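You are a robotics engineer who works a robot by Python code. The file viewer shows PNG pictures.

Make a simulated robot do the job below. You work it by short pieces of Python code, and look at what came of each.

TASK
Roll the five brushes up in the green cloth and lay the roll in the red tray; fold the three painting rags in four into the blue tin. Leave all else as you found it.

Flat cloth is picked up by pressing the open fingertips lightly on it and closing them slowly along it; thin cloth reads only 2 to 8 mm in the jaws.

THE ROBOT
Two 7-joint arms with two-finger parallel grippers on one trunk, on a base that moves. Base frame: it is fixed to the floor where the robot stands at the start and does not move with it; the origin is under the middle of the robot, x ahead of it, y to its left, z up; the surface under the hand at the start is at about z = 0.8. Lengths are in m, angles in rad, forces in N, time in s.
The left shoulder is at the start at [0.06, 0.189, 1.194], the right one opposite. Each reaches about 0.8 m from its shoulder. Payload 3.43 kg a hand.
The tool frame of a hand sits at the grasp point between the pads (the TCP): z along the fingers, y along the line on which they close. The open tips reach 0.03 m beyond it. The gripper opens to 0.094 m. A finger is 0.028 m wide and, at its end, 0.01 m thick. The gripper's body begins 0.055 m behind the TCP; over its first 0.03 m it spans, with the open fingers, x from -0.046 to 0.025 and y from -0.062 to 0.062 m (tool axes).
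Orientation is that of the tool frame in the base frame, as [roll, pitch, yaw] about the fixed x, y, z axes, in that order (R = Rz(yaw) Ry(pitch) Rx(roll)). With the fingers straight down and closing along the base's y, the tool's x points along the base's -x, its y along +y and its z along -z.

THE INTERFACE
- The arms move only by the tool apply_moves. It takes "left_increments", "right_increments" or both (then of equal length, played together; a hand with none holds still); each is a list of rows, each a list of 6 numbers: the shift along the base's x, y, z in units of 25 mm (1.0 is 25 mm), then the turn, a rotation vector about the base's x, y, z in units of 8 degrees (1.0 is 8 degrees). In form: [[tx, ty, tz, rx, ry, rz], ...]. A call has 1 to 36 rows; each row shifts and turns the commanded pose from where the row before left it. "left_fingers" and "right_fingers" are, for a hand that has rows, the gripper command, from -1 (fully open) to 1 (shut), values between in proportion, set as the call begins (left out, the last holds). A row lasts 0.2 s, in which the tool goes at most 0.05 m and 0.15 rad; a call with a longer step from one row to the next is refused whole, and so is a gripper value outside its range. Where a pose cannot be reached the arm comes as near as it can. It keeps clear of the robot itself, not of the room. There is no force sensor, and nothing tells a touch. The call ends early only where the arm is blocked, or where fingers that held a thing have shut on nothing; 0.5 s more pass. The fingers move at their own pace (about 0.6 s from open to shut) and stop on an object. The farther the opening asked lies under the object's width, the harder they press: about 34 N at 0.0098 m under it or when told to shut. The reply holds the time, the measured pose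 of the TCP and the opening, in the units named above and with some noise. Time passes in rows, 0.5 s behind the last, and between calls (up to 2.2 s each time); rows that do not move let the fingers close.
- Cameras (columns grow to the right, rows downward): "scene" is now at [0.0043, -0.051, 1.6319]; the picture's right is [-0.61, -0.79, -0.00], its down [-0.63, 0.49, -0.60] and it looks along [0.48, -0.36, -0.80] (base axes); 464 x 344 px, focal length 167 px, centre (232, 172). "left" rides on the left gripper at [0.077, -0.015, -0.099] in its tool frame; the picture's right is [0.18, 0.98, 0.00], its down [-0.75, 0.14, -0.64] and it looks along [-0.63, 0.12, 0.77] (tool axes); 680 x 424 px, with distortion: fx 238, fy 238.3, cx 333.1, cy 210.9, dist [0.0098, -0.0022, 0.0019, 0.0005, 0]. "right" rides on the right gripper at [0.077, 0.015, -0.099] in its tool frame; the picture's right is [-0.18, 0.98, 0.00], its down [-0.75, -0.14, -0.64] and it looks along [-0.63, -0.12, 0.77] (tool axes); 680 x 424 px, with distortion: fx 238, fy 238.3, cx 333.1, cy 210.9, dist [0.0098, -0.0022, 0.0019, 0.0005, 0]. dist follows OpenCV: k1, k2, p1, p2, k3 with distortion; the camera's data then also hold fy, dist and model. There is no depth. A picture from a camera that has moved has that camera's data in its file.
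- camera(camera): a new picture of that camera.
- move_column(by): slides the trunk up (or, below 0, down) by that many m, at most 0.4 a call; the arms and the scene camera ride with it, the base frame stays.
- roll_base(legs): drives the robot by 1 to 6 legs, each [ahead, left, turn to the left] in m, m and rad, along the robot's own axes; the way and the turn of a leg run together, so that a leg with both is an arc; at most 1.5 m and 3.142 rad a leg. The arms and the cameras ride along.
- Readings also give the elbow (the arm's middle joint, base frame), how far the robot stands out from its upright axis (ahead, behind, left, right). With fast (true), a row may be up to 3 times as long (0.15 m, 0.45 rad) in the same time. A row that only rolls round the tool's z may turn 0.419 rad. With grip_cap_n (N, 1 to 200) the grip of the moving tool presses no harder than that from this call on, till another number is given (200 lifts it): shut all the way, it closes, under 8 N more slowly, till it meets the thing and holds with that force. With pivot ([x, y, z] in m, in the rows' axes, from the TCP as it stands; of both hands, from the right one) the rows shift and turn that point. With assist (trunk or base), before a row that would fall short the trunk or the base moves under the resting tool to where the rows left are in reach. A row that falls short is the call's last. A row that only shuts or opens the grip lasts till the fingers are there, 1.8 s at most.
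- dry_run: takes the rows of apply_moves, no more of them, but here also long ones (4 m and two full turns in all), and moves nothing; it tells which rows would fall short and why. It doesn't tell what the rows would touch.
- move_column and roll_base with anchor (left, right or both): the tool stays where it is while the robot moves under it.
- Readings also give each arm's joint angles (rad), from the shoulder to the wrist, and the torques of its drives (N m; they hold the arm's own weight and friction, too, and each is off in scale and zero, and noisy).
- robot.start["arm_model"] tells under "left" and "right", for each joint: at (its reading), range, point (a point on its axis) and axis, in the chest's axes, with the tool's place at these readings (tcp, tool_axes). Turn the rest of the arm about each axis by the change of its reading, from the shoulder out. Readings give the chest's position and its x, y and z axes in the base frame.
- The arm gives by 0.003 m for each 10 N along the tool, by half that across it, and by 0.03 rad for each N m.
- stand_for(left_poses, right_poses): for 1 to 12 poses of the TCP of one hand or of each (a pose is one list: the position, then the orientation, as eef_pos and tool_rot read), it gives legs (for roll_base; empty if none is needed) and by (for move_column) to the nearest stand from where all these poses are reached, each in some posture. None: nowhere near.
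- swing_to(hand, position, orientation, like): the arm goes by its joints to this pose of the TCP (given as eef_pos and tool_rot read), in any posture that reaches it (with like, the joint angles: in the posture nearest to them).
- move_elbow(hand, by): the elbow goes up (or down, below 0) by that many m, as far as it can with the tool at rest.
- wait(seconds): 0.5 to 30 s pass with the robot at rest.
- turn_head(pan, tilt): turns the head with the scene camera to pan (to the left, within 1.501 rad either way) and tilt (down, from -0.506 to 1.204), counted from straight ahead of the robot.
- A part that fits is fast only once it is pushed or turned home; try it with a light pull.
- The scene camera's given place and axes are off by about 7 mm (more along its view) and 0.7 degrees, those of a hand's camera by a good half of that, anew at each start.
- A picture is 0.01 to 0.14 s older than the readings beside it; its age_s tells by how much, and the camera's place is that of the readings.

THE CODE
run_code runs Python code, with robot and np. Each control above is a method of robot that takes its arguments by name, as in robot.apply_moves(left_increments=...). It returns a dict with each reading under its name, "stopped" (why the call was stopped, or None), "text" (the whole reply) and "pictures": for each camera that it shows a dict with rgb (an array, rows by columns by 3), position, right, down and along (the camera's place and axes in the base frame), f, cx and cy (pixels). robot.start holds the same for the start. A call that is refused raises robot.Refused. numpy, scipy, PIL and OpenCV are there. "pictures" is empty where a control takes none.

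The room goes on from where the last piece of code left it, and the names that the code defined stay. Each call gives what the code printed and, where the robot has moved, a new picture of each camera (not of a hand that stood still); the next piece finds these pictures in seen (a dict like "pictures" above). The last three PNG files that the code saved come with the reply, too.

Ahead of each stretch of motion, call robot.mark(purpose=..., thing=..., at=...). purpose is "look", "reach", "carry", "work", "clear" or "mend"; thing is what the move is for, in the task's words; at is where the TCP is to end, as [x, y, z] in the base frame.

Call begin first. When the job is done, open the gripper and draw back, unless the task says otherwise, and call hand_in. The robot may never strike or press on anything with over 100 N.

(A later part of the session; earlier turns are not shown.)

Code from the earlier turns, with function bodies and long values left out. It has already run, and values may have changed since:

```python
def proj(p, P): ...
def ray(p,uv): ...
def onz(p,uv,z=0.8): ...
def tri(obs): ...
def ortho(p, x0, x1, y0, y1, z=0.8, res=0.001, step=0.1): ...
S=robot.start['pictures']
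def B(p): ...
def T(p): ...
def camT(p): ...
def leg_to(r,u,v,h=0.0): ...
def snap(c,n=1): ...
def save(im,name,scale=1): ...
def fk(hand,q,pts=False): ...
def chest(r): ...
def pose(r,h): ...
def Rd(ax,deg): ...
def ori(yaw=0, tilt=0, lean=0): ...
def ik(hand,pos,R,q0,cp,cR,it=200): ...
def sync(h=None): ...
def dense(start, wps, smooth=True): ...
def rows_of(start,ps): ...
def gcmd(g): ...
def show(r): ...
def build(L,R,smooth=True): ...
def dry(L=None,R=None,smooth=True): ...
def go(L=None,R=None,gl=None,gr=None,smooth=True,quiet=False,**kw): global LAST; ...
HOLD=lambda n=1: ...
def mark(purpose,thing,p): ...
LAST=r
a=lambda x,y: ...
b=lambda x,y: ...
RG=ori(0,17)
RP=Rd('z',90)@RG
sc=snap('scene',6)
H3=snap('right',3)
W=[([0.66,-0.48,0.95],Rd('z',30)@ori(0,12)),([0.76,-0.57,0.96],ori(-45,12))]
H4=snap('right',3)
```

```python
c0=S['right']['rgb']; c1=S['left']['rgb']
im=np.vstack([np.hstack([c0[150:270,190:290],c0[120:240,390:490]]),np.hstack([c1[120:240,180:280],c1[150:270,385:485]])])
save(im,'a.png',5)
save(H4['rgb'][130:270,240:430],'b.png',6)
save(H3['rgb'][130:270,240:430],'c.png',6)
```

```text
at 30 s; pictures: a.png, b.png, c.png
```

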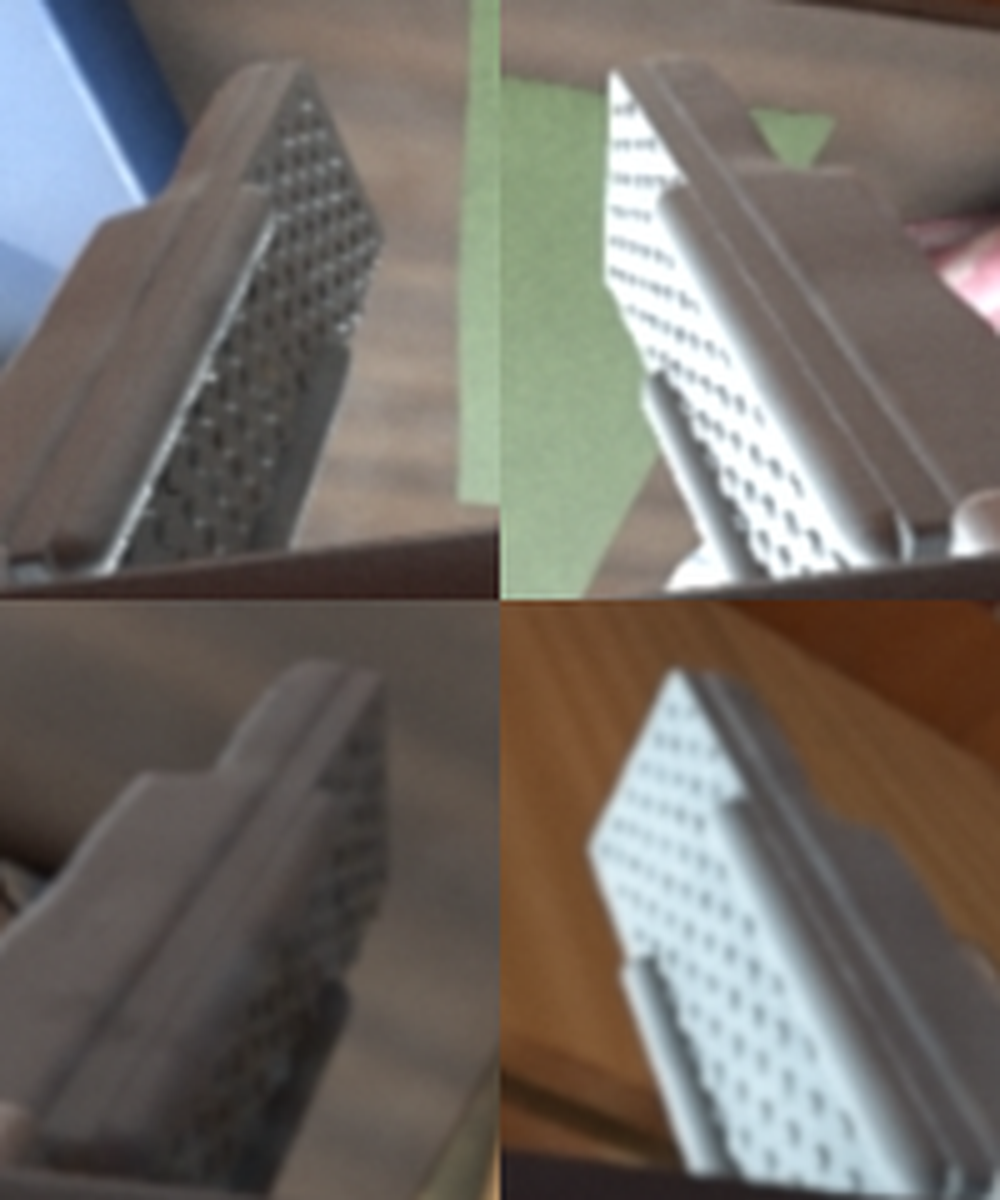

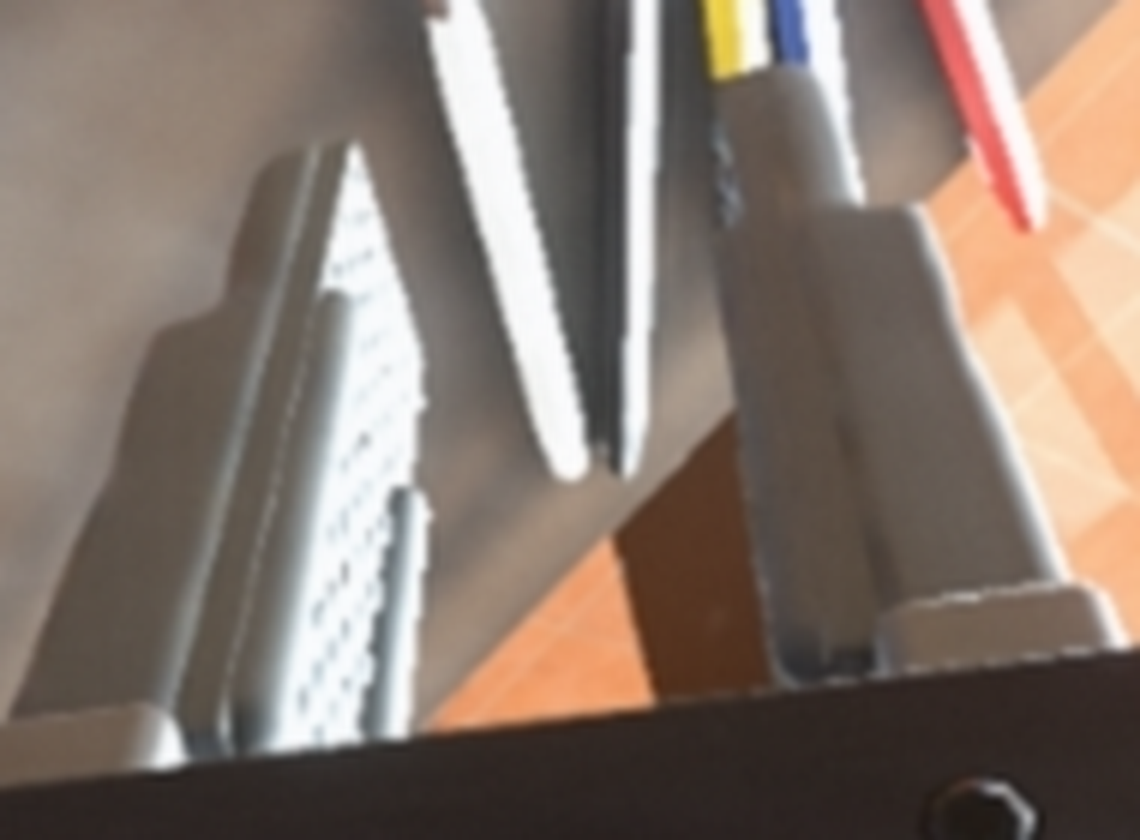

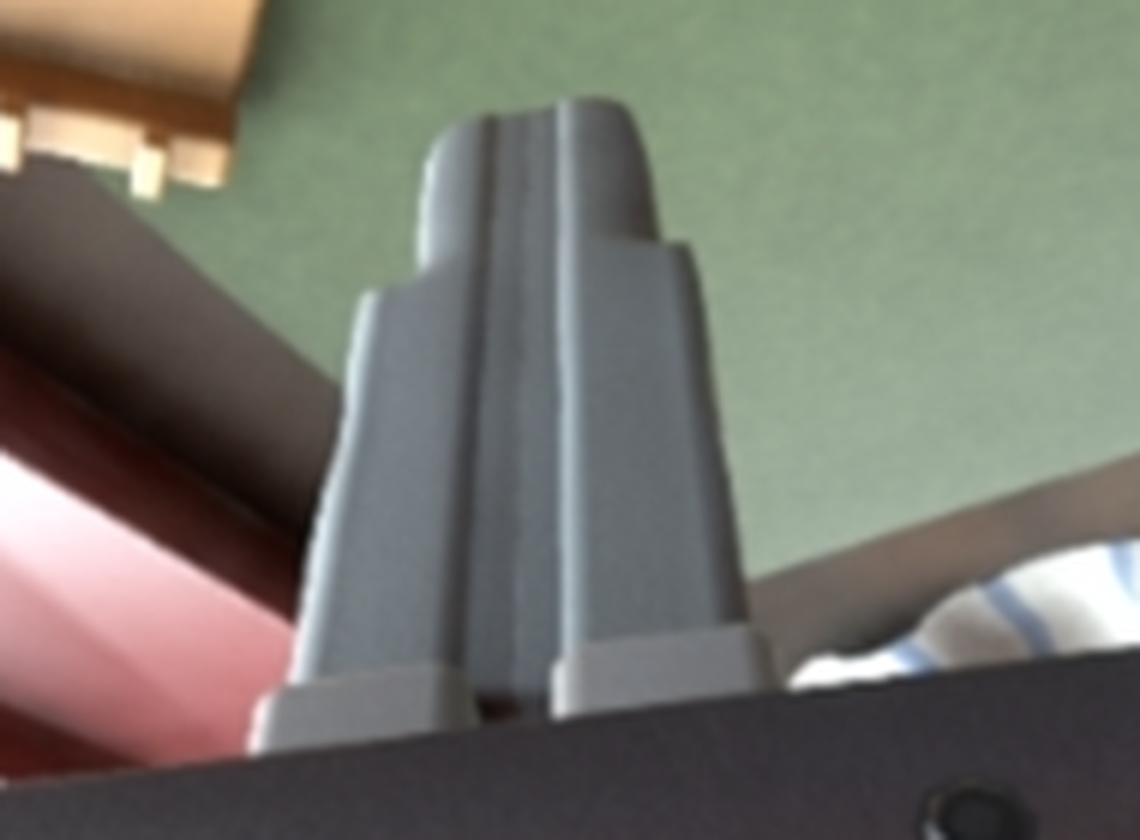

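```python
from scipy.optimize import least_squares
def camtool(p,r,h):
    pos,R=pose(r,h); q=dict(p); q['position']=R.T@(p['position']-pos)
    for k in ('right','down','along'): q[k]=R.T@p[k]
    return q
CT={h:camtool(camT(S[h]),robot.start,h) for h in ('left','right')}
obs={'right':[((251,163),(412.4,134)),((266.8,198),(411,175))],'left':[((256.6,135),(420.6,163.6)),((257.6,175.6),(402.6,200))]}
for h in obs:
    print(h,np.round(CT[h]['position'],4))
    for A,Bb in obs[h]:
        f=lambda x: np.r_[proj(CT[h],x+[0,-0.047,0])-np.array(A)+0.4,proj(CT[h],x+[0,0.047,0])-np.array(Bb)+0.4]
        s=least_squares(f,np.array([0,0,0.03])); print('  ',np.round(s.x,4),np.round(s.fun,1))
```

```text
right [ 0.0771  0.0144 -0.0991]
   [0.0186 0.0007 0.0282] [-0.  -0.2  0.   0.2]
   [-0.0079  0.0006  0.0283] [-0.  -0.1  0.   0.1]
left [ 0.0767 -0.015  -0.0995]
   [0.0191 0.0009 0.0253] [-0.   0.1  0.  -0.1]
   [-0.008   0.0006  0.0263] [-0.2  1.1  0.2 -1.2]
at 30 s; pictures: none, as the robot has not moved
```

```python
TIP={'right':np.array([0.0053,0.0006,0.0283]),'left':np.array([0.0055,0.0007,0.026])}
def low(h,R,g=0.02):
    return min((R@(TIP[h]+np.array([x,y,0])))[2] for x in (-0.0135,0.0135) for y in (-g/2-0.008,g/2+0.008))
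def tcp_for(h,uv,R,zlow,g=0.02):
    o=R@TIP[h]; return np.array([uv[0]-o[0],uv[1]-o[1],zlow-low(h,R,g)])
def tipc(h,r=None):
    p,R=pose(r or LAST,h); return p+R@TIP[h]
def check(h,pos,R):
    cp,cR=chest(LAST); q,e=ik(h,pos,R,LAST[h+'_joint angles'],cp,cR); return np.round(q,2),round(e,4)
for name,uv,yaw in [('white',(0.812,-0.623),-45),('gray',(0.835,-0.607),-54),('yel',(0.825,-0.57),-45),('blue',(0.815,-0.54),-40),('red',(0.842,-0.535),-27)]:
    for t,x in ((15,0),(15,5),(20,5),(20,8)):
        R=Rd('z',yaw)@ori(0,t,x); print(name,t,x,check('right',tcp_for('right',uv,R,0.803),R))
```

```text
white 15 0 (array([-0.03,  1.62, -0.08,  0.62, -0.26,  0.81,  0.97]), np.float64(0.0001))
white 15 5 (array([-0.  ,  1.5 , -0.01,  0.79, -0.2 ,  0.62,  0.92]), np.float64(0.0001))
white 20 5 (array([-0.03,  1.43,  0.05,  0.88, -0.39,  0.51,  1.11]), np.float64(0.0))
white 20 8 (array([-0.01,  1.39,  0.08,  0.94, -0.36,  0.42,  1.08]), np.float64(0.0002))
gray 15 0 (array([-0.06,  1.76, -0.16,  0.43, -0.27,  0.93,  1.14]), np.float64(0.0158))
gray 15 5 (array([-0.05,  1.82, -0.22,  0.38, -0.2 ,  0.93,  1.08]), np.float64(0.0026))
gray 20 5 (array([-0.08,  1.67, -0.1 ,  0.56, -0.35,  0.78,  1.22]), np.float64(0.0002))
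gray 20 8 (array([-0.06,  1.57, -0.04,  0.69, -0.36,  0.64,  1.23]), np.float64(0.0003))
yel 15 0 (array([-0.12,  1.77, -0.18,  0.45, -0.25,  0.93,  1.03]), np.float64(0.0058))
yel 15 5 (array([-0.1 ,  1.63, -0.09,  0.61, -0.21,  0.76,  1.  ]), np.float64(0.0001))
yel 20 5 (array([-0.13,  1.54, -0.02,  0.74, -0.37,  0.63,  1.16]), np.float64(0.0001))
yel 20 8 (array([-0.11,  1.47,  0.02,  0.82, -0.36,  0.52,  1.15]), np.float64(0.0))
blue 15 0 (array([-0.17,  1.73, -0.15,  0.49, -0.25,  0.91,  1.  ]), np.float64(0.0001))
blue 15 5 (array([-0.15,  1.55, -0.04,  0.72, -0.21,  0.68,  0.98]), np.float64(0.0002))
blue 20 5 (array([-0.17,  1.47,  0.02,  0.82, -0.39,  0.56,  1.15]), np.float64(0.0))
blue 20 8 (array([-0.16,  1.42,  0.05,  0.89, -0.37,  0.46,  1.13]), np.float64(0.0))
red 15 0 (array([-0.16,  1.74, -0.16,  0.47, -0.19,  0.83,  0.72]), np.float64(0.0189))
red 15 5 (array([-0.13,  1.79, -0.19,  0.41, -0.09,  0.85,  0.63]), np.float64(0.0043))
red 20 5 (array([-0.15,  1.63, -0.08,  0.62, -0.2 ,  0.64,  0.74]), np.float64(0.0001))
red 20 8 (array([-0.13,  1.57, -0.04,  0.7 , -0.14,  0.55,  0.67]), np.float64(0.0002))
at 30 s; pictures: none, as the robot has not moved
```

```python
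RG=Rd('z',-45)@ori(0,15,2)
pg=tcp_for('right',(0.812,-0.623),RG,0.803)
mark("reach","white brush",pg)
LAST=robot.move_column(by=-0.07,anchor='left'); sync(); show(LAST)
go(R=[(pg+[-0.005,0.005,0.04],RG,0.025)],gr=0.024)
H5=snap('right',3)
save(ortho(H5,0.72,0.95,-0.74,-0.46,z=0.808,res=0.00025,step=0.02),'c.png')
```

```text
t=31.1 stop=None
 left p=[0.4124 0.0474 0.9485] err=[0. 0. 0.] rot_err=0.000 gap=0.0940 q=[ 0.94  0.28  0.44  1.91 -0.    0.51 -0.62]
 right p=[ 0.7607 -0.5694  0.8899] err=[0. 0. 0.] rot_err=0.000 gap=0.0338 q=[-0.07  0.99  0.09  1.26 -0.03  0.59  0.87]
t=32.8 stop=None
 left p=[0.4125 0.0474 0.9479] err=[ 0.1  0.  -0.6] rot_err=0.001 gap=0.0940 q=[ 0.94  0.28  0.44  1.91 -0.    0.51 -0.62]
 right p=[ 0.8042 -0.6181  0.8761] err=[-0.2 -0.5  0.3] rot_err=0.002 gap=0.0230 q=[-0.03  1.21  0.    0.97 -0.24  0.76  0.97]
at 33 s; pictures: scene, right, c.png
```

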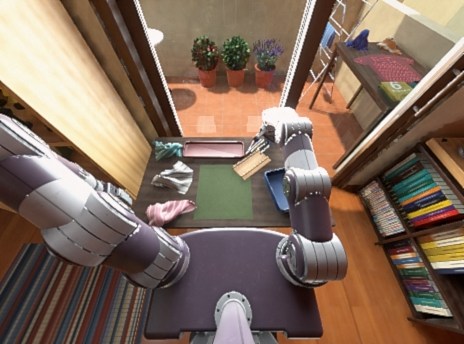

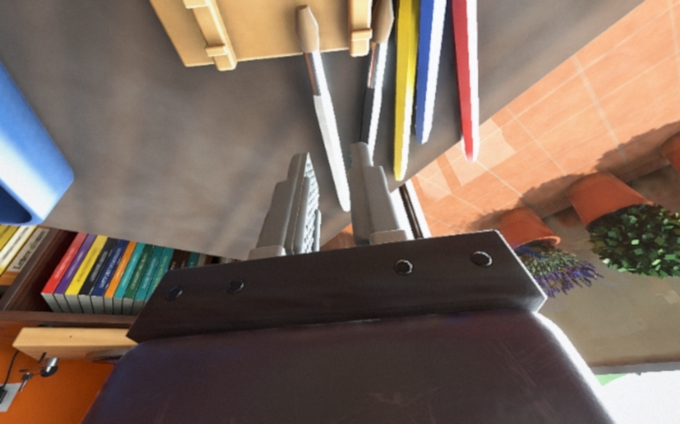

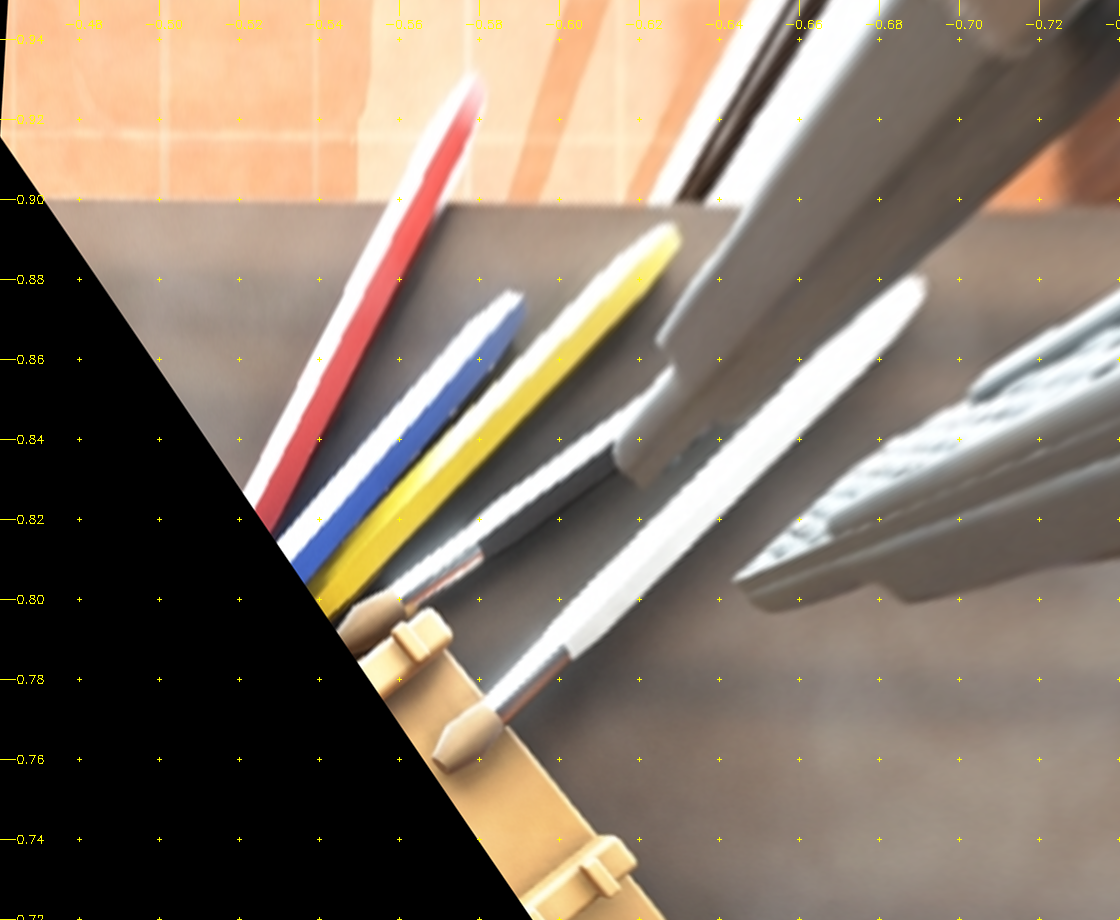

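```python
RG=Rd('z',-43)@ori(0,14,1)
pg=tcp_for('right',(0.808,-0.6257),RG,0.8035)
go(R=[(pg+[0,0,0.012],RG,0.015),(pg,RG,0.005)])
print(LAST['right_joint torques'])
go(R=HOLD(),gr=0.0,grip_cap_n=12)
print(LAST['right_joint torques'])
```

```text
t=34.1 stop=None
 left p=[0.4125 0.0474 0.9479] err=[ 0.1  0.  -0.6] rot_err=0.001 gap=0.0940 q=[ 0.94  0.28  0.44  1.91 -0.    0.51 -0.63]
 right p=[ 0.806  -0.6256  0.8363] err=[-0.  -0.3  0.5] rot_err=0.006 gap=0.0230 q=[-0.02  1.33 -0.    0.88 -0.23  0.75  0.92]
[-0.39, -17.99, -10.58, -4.42, -0.15, -0.22, 0.06]
t=35.2 stop=None
 left p=[0.4124 0.0474 0.9479] err=[ 0.   0.  -0.6] rot_err=0.001 gap=0.0940 q=[ 0.94  0.28  0.44  1.91 -0.    0.51 -0.63]
 right p=[ 0.8057 -0.626   0.8362] err=[-0.3 -0.7  0.4] rot_err=0.004 gap=0.0119 q=[-0.02  1.33 -0.    0.87 -0.22  0.76  0.91]
[-0.41, -17.71, -10.75, -5.11, -0.18, -0.17, 0.08]
at 35 s; pictures: scene, right
```

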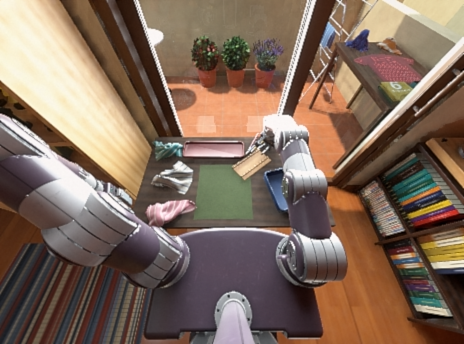

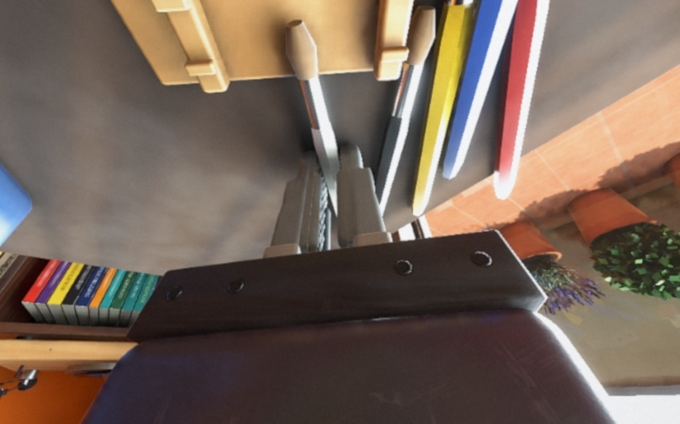

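```python
RP=Rd('z',-90)@ori(0,16,0)
pp=tcp_for('right',(0.545,-0.363),RP,0.807)
print(check('right',pp,RP))
mark("carry","white brush",pp)
W=[(pg+[-0.005,0,0.045],RG,0.02),([0.66,-0.48,0.905],Rd('z',-70)@ori(0,15,0)),(pp+[0,0,0.035],RP)]
go(R=W)
H6=snap('right',3)
save(ortho(H6,0.36,0.76,-0.66,-0.22,z=0.804,res=0.0004,step=0.05),'b.png')
```

```text
(array([-0.73,  0.87,  0.32,  1.44, -0.31,  0.73,  2.55]), np.float64(0.0))
t=38.6 stop=None
 left p=[0.4126 0.0476 0.9479] err=[ 0.2  0.2 -0.6] rot_err=0.001 gap=0.0940 q=[ 0.94  0.28  0.44  1.91 -0.    0.51 -0.62]
 right p=[ 0.5441 -0.3603  0.8744] err=[-0.3 -0.   0. ] rot_err=0.004 gap=0.0119 q=[-0.73  0.79  0.3   1.48 -0.3   0.78  2.53]
at 39 s; pictures: scene, right, b.png
```

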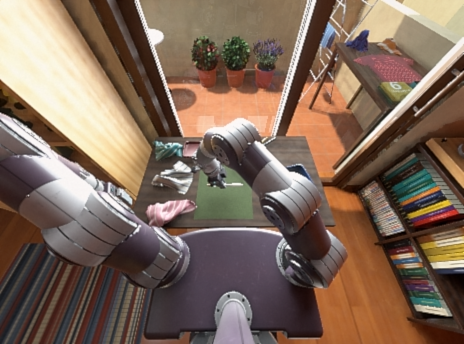

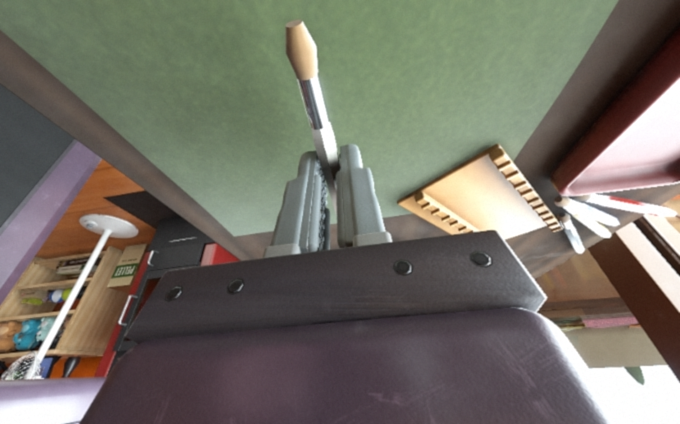

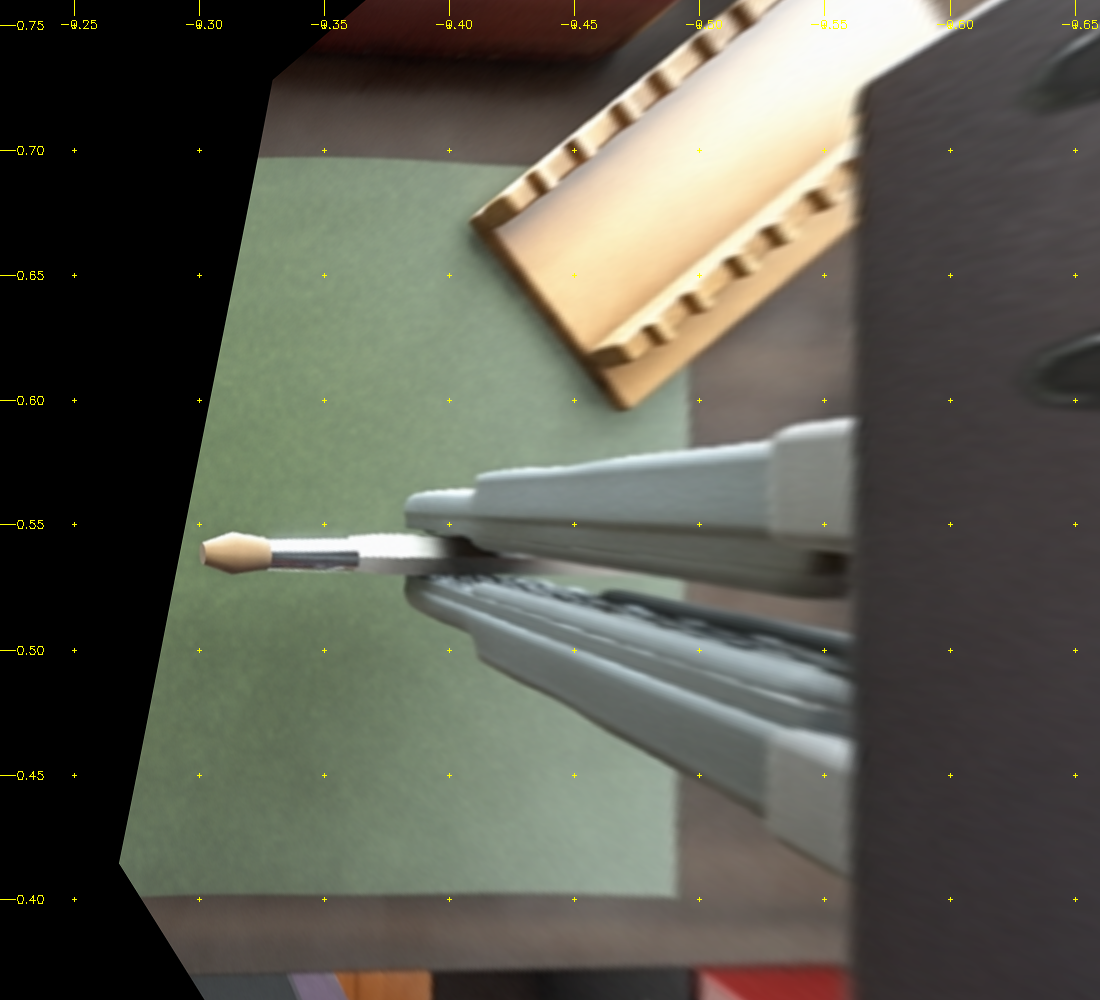

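```python
pp=tcp_for('right',(0.545,-0.360),RP,0.804)
go(R=[(pp+[0,0,0.008],RP,0.015),(pp,RP,0.005)])
go(R=HOLD(),gr=0.021,quiet=True)
H7=snap('right',2)
RG=Rd('z',-54)@ori(0,17,4)
pg=tcp_for('right',(0.835,-0.607),RG,0.8035); print(check('right',pg,RG))
mark("reach","grey brush",pg)
go(R=[(pp+[0,0,0.04],RP,0.02),([0.68,-0.48,0.90],Rd('z',-70)@ori(0,16,2)),(pg+[-0.008,0.008,0.04],RG)])
H8=snap('right',3)
save(ortho(H8,0.72,0.95,-0.74,-0.46,z=0.808,res=0.00025,step=0.02),'c.png')
save(H7['rgb'],'a.png')
```

```text
t=40.0 stop=None
 left p=[0.4124 0.0477 0.9478] err=[-0.   0.3 -0.7] rot_err=0.001 gap=0.0940 q=[ 0.94  0.28  0.44  1.91 -0.    0.51 -0.62]
 right p=[ 0.5443 -0.3576  0.8361] err=[-0.1 -0.3 -0.3] rot_err=0.002 gap=0.0119 q=[-0.74  0.88  0.32  1.42 -0.31  0.73  2.56]
(array([-0.06,  1.49, -0.08,  0.65, -0.27,  0.87,  1.14]), np.float64(0.0001))
t=43.8 stop=None
 left p=[0.4122 0.0477 0.9479] err=[-0.2  0.3 -0.6] rot_err=0.001 gap=0.0940 q=[ 0.94  0.28  0.44  1.91 -0.    0.51 -0.63]
 right p=[ 0.8233 -0.5983  0.8768] err=[ 0.2 -0.3 -0.4] rot_err=0.005 gap=0.0209 q=[-0.08  1.29  0.01  0.8  -0.29  0.85  1.18]
at 44 s; pictures: scene, right, c.png, a.png
```

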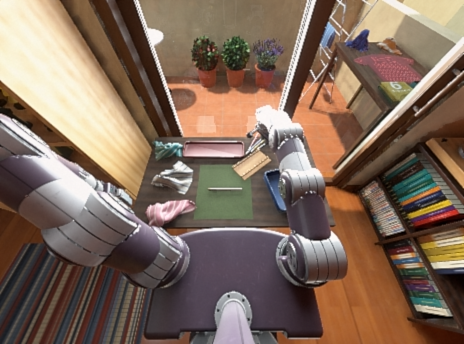

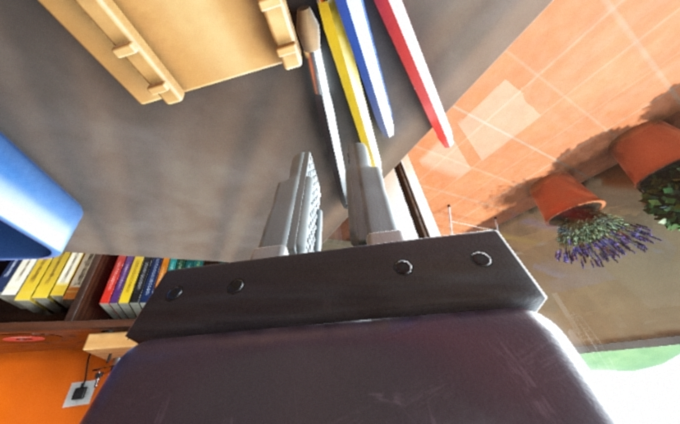

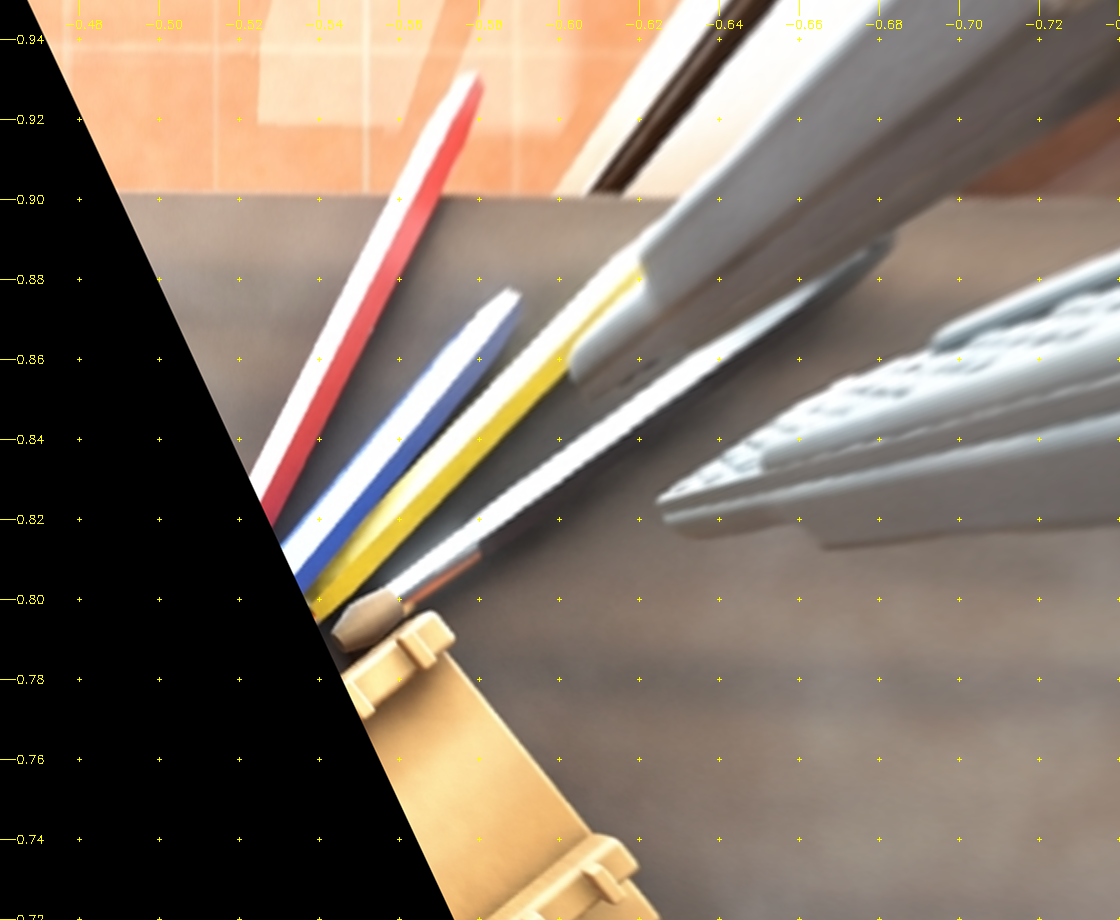

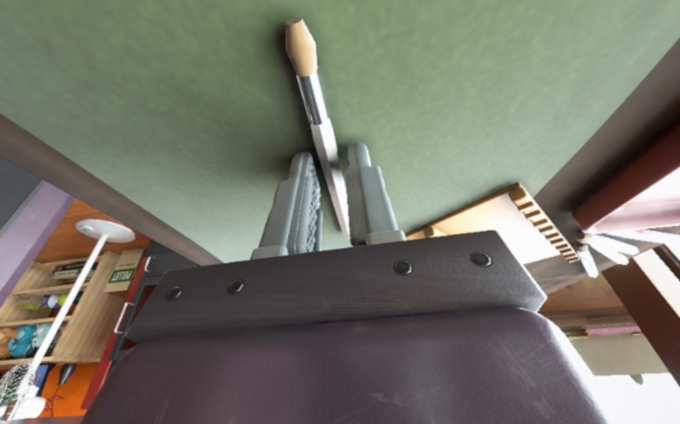

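```python
RG=Rd('z',-54.5)@ori(0,17,5)
pg=tcp_for('right',(0.8415,-0.6215),RG,0.8025); print(check('right',pg,RG))
go(R=[(pg+[-0.001,0,0.012],RG,0.015),(pg,RG,0.005)])
go(R=HOLD(),gr=0.0,grip_cap_n=12)
```

```text
(array([-0.03,  1.5 , -0.06,  0.59, -0.25,  0.88,  1.1 ]), np.float64(0.0001))
t=45.3 stop=None
 left p=[0.412  0.0474 0.9481] err=[-0.4 -0.  -0.4] rot_err=0.000 gap=0.0940 q=[ 0.94  0.28  0.44  1.91 -0.    0.51 -0.63]
 right p=[ 0.8371 -0.6222  0.8376] err=[-0.  -1.5  1.2] rot_err=0.005 gap=0.0209 q=[-0.03  1.48 -0.05  0.61 -0.25  0.87  1.11]
t=46.5 stop=None
 left p=[0.4122 0.0477 0.9479] err=[-0.2  0.3 -0.6] rot_err=0.001 gap=0.0940 q=[ 0.94  0.28  0.44  1.91 -0.    0.51 -0.62]
 right p=[ 0.8378 -0.6214  0.8373] err=[ 0.7 -0.7  0.9] rot_err=0.005 gap=0.0115 q=[-0.04  1.5  -0.06  0.6  -0.26  0.88  1.11]
at 47 s; pictures: scene, right
```

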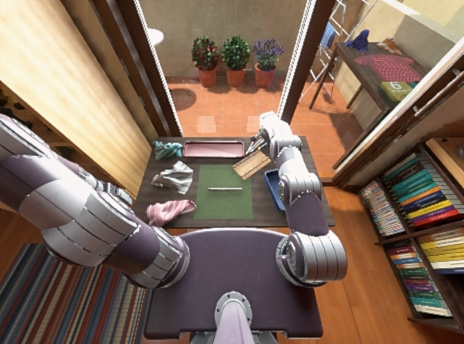

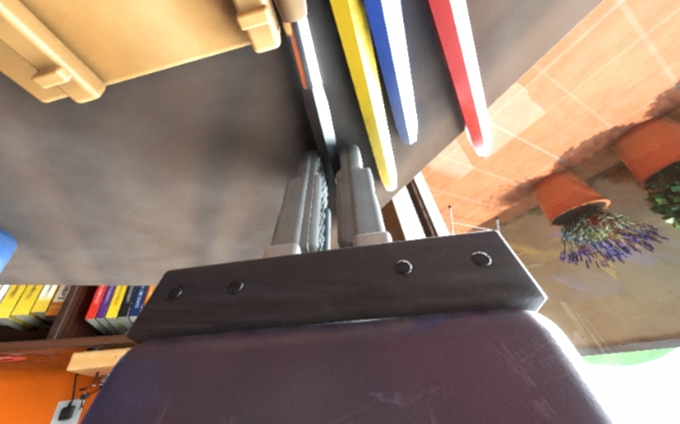

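```python
RP=Rd('z',-90)@ori(0,17,0)
pp=tcp_for('right',(0.570,-0.378),RP,0.805)
mark("carry","grey brush",pp)
go(R=[(pg+[0.001,-0.003,0.012],RG,0.008),(pg+[-0.01,0,0.05],RG,0.02),([0.68,-0.48,0.905],Rd('z',-72)@ori(0,17,2)),(pp+[0,0,0.03],RP)])
H9=snap('right',2)
save(ortho(H9,0.46,0.72,-0.56,-0.24,z=0.808,res=0.0003,step=0.02),'b.png')
```

```text
t=50.1 stop=None
 left p=[0.4124 0.0474 0.9479] err=[ 0.   0.  -0.6] rot_err=0.001 gap=0.0940 q=[ 0.94  0.28  0.44  1.91 -0.    0.51 -0.62]
 right p=[ 0.569  -0.3754  0.867 ] err=[-0.4 -0.6 -0.6] rot_err=0.003 gap=0.0115 q=[-0.68  0.81  0.36  1.36 -0.32  0.82  2.49]
at 50 s; pictures: scene, right, b.png
```

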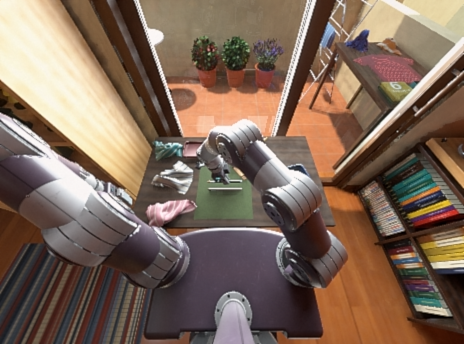

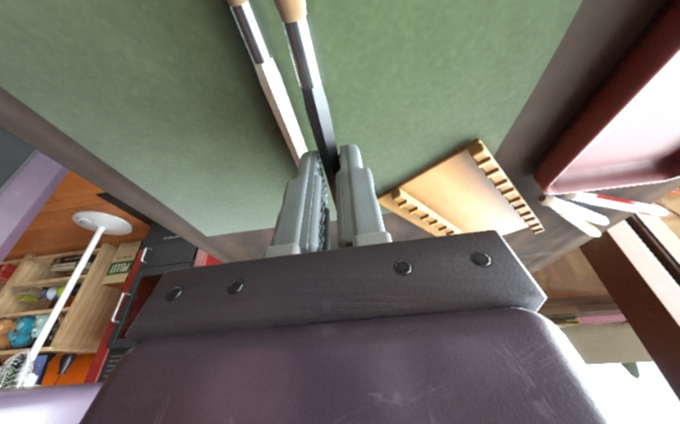

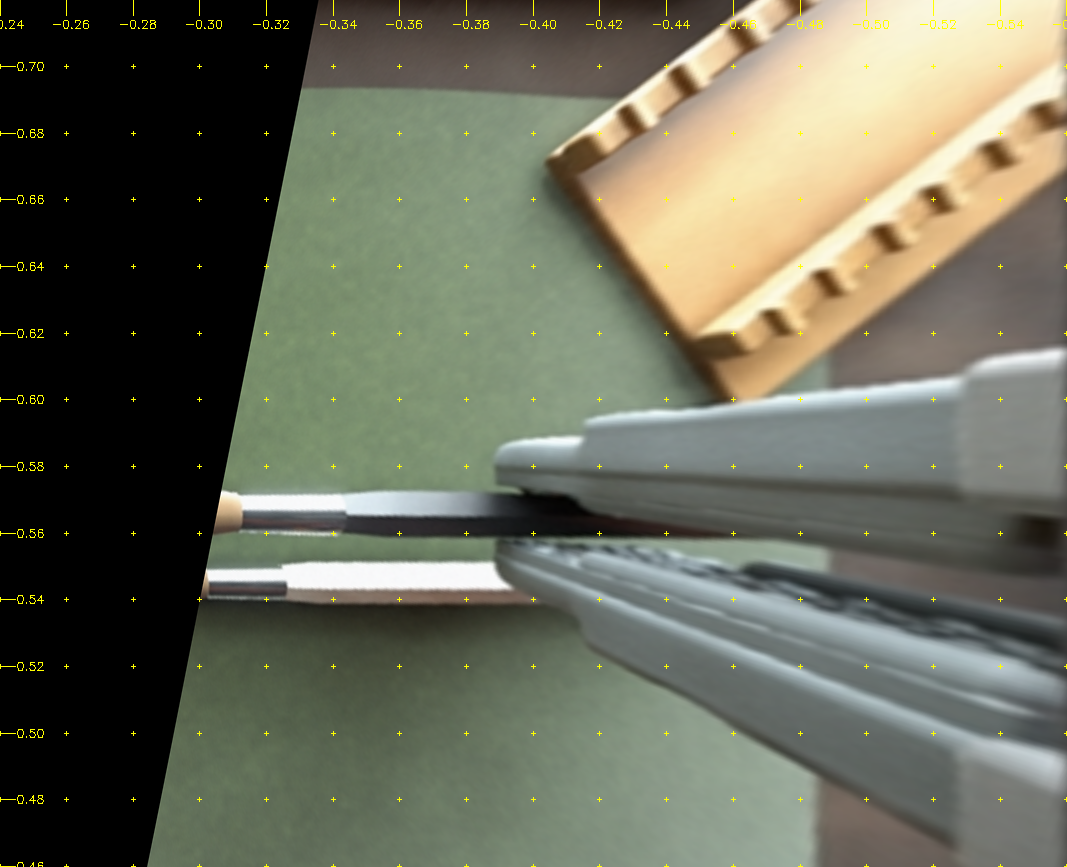

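```python
go(R=[(pp+[0,0,0.008],RP,0.015),(pp,RP,0.005)])
go(R=HOLD(),gr=0.018,quiet=True)
RG=Rd('z',-42)@ori(0,18,3)
pg=tcp_for('right',(0.846,-0.576),RG,0.8035,0.024); print(check('right',pg,RG))
mark("reach","yellow and blue brushes",pg)
go(R=[(pp+[0,0,0.025],RP,0.015)],quiet=True)
go(R=[([0.68,-0.46,0.89],Rd('z',-68)@ori(0,17,2)),(pg+[-0.025,0.02,0.04],RG)],gr=0.031)
H10=snap('right',3)
save(ortho(H10,0.72,0.95,-0.70,-0.44,z=0.808,res=0.00025,step=0.02),'c.png')
```

```text
t=51.2 stop=None
 left p=[0.4124 0.0476 0.9478] err=[ 0.   0.2 -0.7] rot_err=0.001 gap=0.0940 q=[ 0.94  0.28  0.44  1.91 -0.    0.51 -0.62]
 right p=[ 0.5696 -0.3751  0.837 ] err=[ 0.2 -0.3 -0.6] rot_err=0.001 gap=0.0115 q=[-0.68  0.88  0.37  1.32 -0.33  0.78  2.5 ]
(array([-0.1 ,  1.55, -0.09,  0.55, -0.24,  0.9 ,  0.95]), np.float64(0.0001))
t=55.2 stop=None
 left p=[0.4123 0.0478 0.9478] err=[-0.1  0.4 -0.7] rot_err=0.001 gap=0.0940 q=[ 0.94  0.28  0.44  1.91 -0.    0.51 -0.63]
 right p=[ 0.8173 -0.5553  0.8768] err=[ 0.4 -0.2 -0.4] rot_err=0.003 gap=0.0306 q=[-0.15  1.22  0.08  0.85 -0.3   0.77  1.06]
at 55 s; pictures: scene, right, c.png
```

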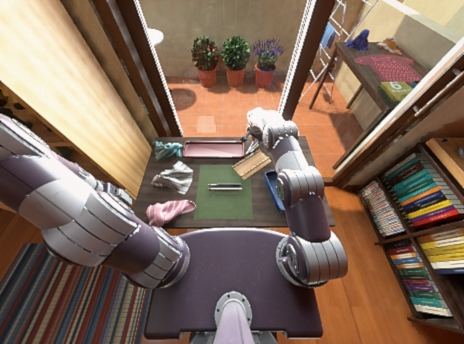

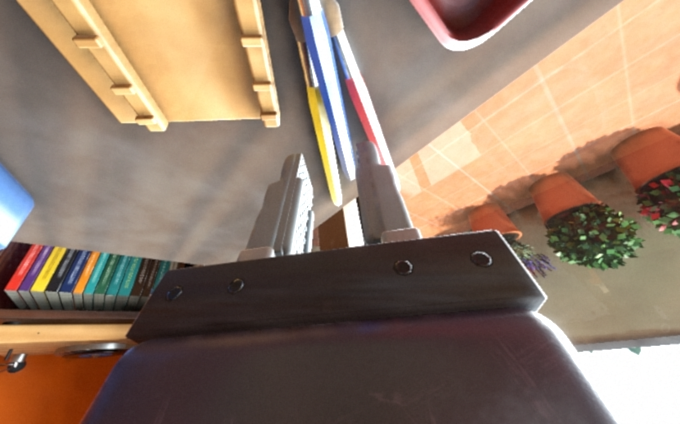

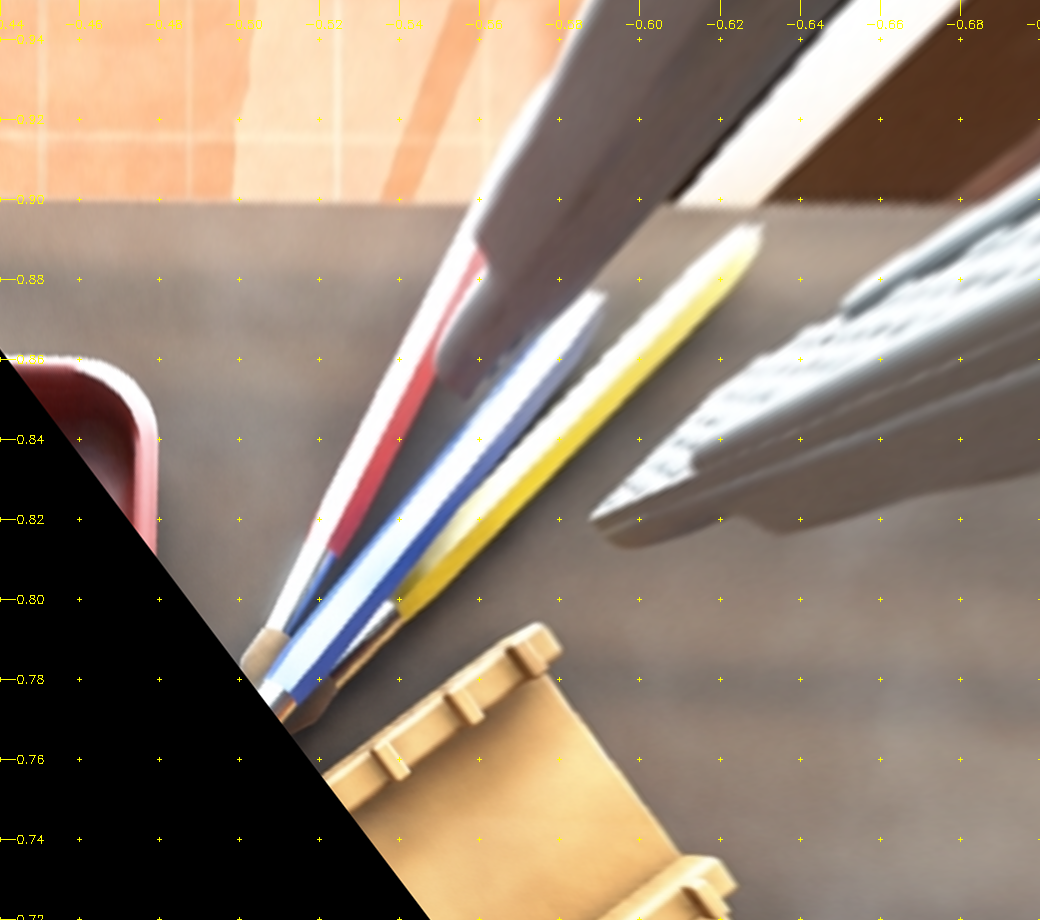

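```python
def from_ortho(p,u,v,z): return proj(p,np.array([u,v,z]))
ims=[ortho(p,0.74,0.84,-0.57,-0.47,z=0.808,res=0.0002,step=0.01) for p in (H4,H10)]
save(np.hstack(ims),'a.png')
ims=[ortho(p,0.74,0.84,-0.57,-0.47,z=0.818,res=0.0002,step=0.01) for p in (H4,H10)]
save(np.hstack(ims),'b.png')
print(H4['position'],H10['position'],H3['position'])
```

```text
[ 0.69717813 -0.50469986  1.0474    ] [ 0.74584881 -0.47888871  0.9476    ] [ 0.56235283 -0.52452855  0.9659    ]
at 55 s; pictures: a.png, b.png
```

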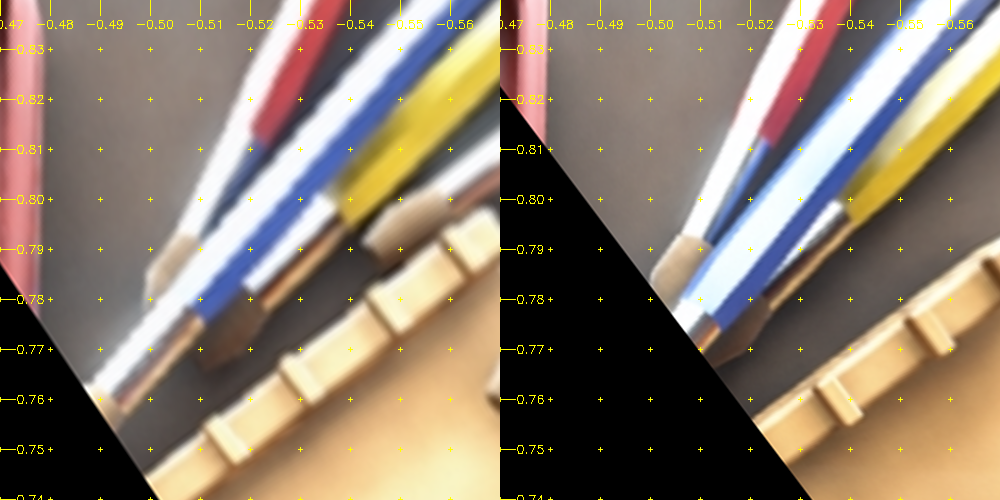

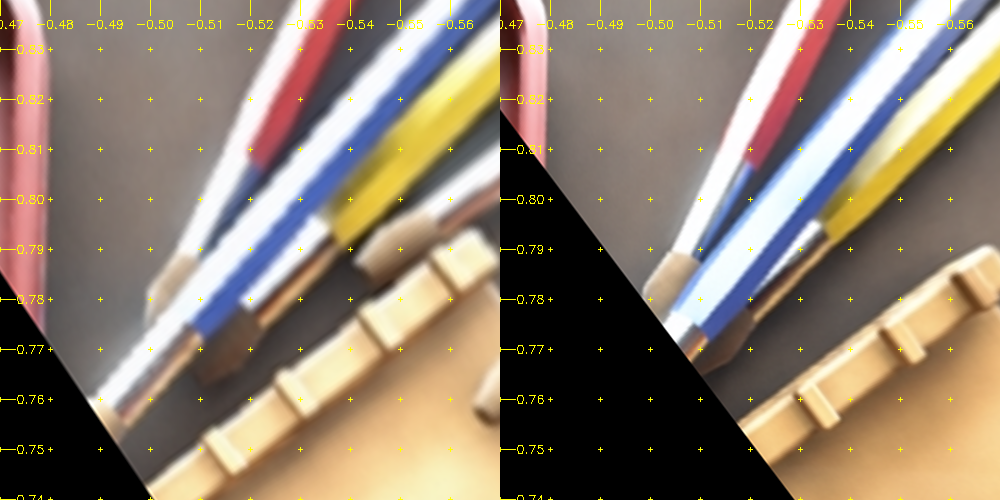

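```python
pg=tcp_for('right',(0.848,-0.578),RG,0.803,0.028); print(check('right',pg,RG))
go(R=[(pg+[-0.001,0,0.016],RG,0.015),(pg,RG,0.005)])
H11=snap('right',1); save(H11['rgb'][0:260,200:520],'a.png',3)
if LAST['right_eef_pos'][2]-pg[2]<0.0025:
    go(R=HOLD(),gr=0.0,grip_cap_n=15)
```

```text
(array([-0.1 ,  1.56, -0.08,  0.5 , -0.24,  0.92,  0.94]), np.float64(0.0001))
t=56.9 stop=None
 left p=[0.4123 0.0477 0.9478] err=[-0.1  0.3 -0.7] rot_err=0.001 gap=0.0940 q=[ 0.94  0.28  0.44  1.91 -0.    0.51 -0.63]
 right p=[ 0.8445 -0.5776  0.8375] err=[ 0.7 -0.5  0.7] rot_err=0.004 gap=0.0306 q=[-0.1   1.55 -0.08  0.51 -0.24  0.92  0.95]
t=62.0 stop=None
 left p=[0.4123 0.0477 0.9478] err=[-0.1  0.3 -0.7] rot_err=0.001 gap=0.0940 q=[ 0.94  0.28  0.44  1.91 -0.    0.51 -0.62]
 right p=[ 0.8446 -0.5777  0.8372] err=[ 0.7 -0.6  0.4] rot_err=0.006 gap=0.0212 q=[-0.1   1.55 -0.07  0.51 -0.25  0.92  0.96]
at 62 s; pictures: scene, right, a.png
```

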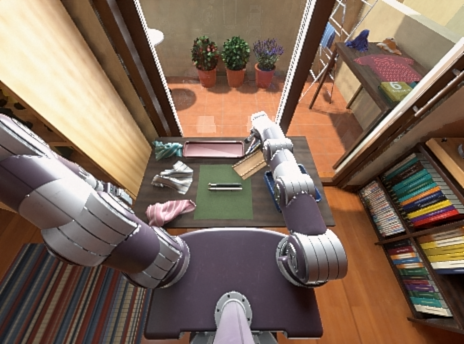

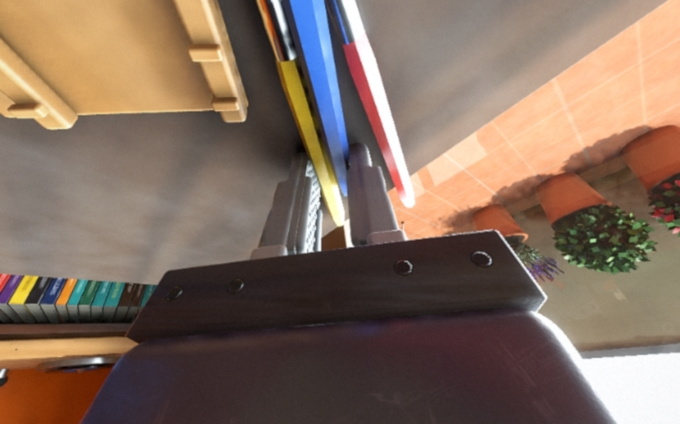

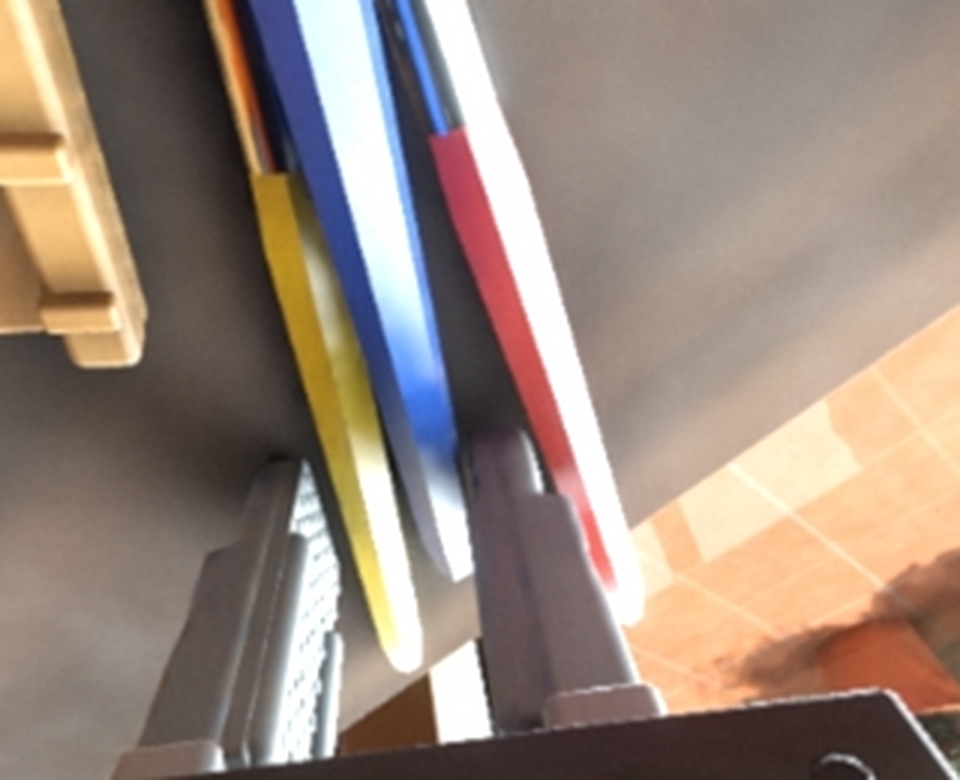

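```python
RP=Rd('z',-90)@ori(0,19,0)
pp=tcp_for('right',(0.601,-0.402),RP,0.806,0.022)
mark("carry","yellow and blue brushes",pp)
go(R=[(pg+[-0.002,0,0.012],RG,0.008),(pg+[-0.01,0,0.04],RG,0.015)])
```

```text
t=64.1 stop=None
 left p=[0.4124 0.0476 0.9479] err=[ 0.   0.2 -0.6] rot_err=0.001 gap=0.0940 q=[ 0.94  0.28  0.44  1.91 -0.    0.51 -0.62]
 right p=[ 0.834  -0.5775  0.8768] err=[ 0.2 -0.4  0. ] rot_err=0.005 gap=0.0212 q=[-0.11  1.31  0.03  0.73 -0.26  0.83  0.98]
at 64 s; pictures: scene, right
```

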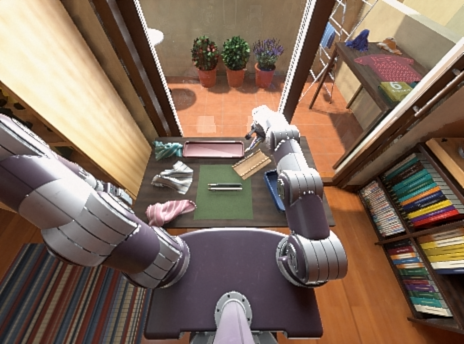

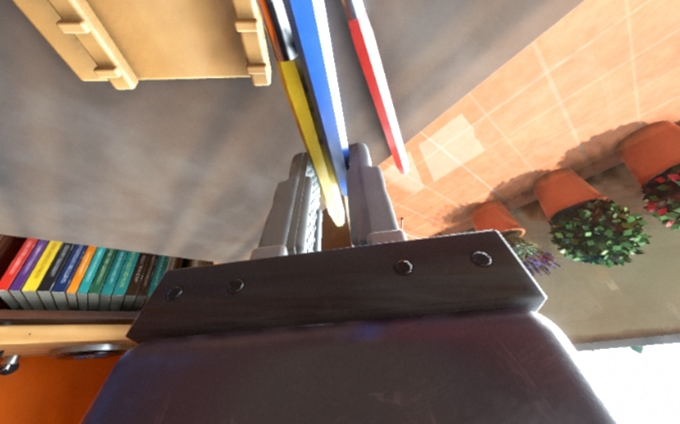

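```python
go(R=[([0.71,-0.49,0.895],Rd('z',-68)@ori(0,18,2),0.035),(pp+[0,0,0.025],RP,0.03)])
H12=snap('right',2)
save(ortho(H12,0.48,0.72,-0.56,-0.24,z=0.806,res=0.0003,step=0.02),'b.png')
```

```text
t=68.9 stop=None
 left p=[0.4126 0.0476 0.9478] err=[ 0.2  0.2 -0.7] rot_err=0.001 gap=0.0940 q=[ 0.94  0.28  0.44  1.91 -0.    0.51 -0.62]
 right p=[ 0.6006 -0.398   0.8633] err=[ 0.2 -0.2 -0.6] rot_err=0.004 gap=0.0212 q=[-0.61  0.85  0.38  1.25 -0.36  0.88  2.44]
at 70 s; pictures: scene, right, b.png
```

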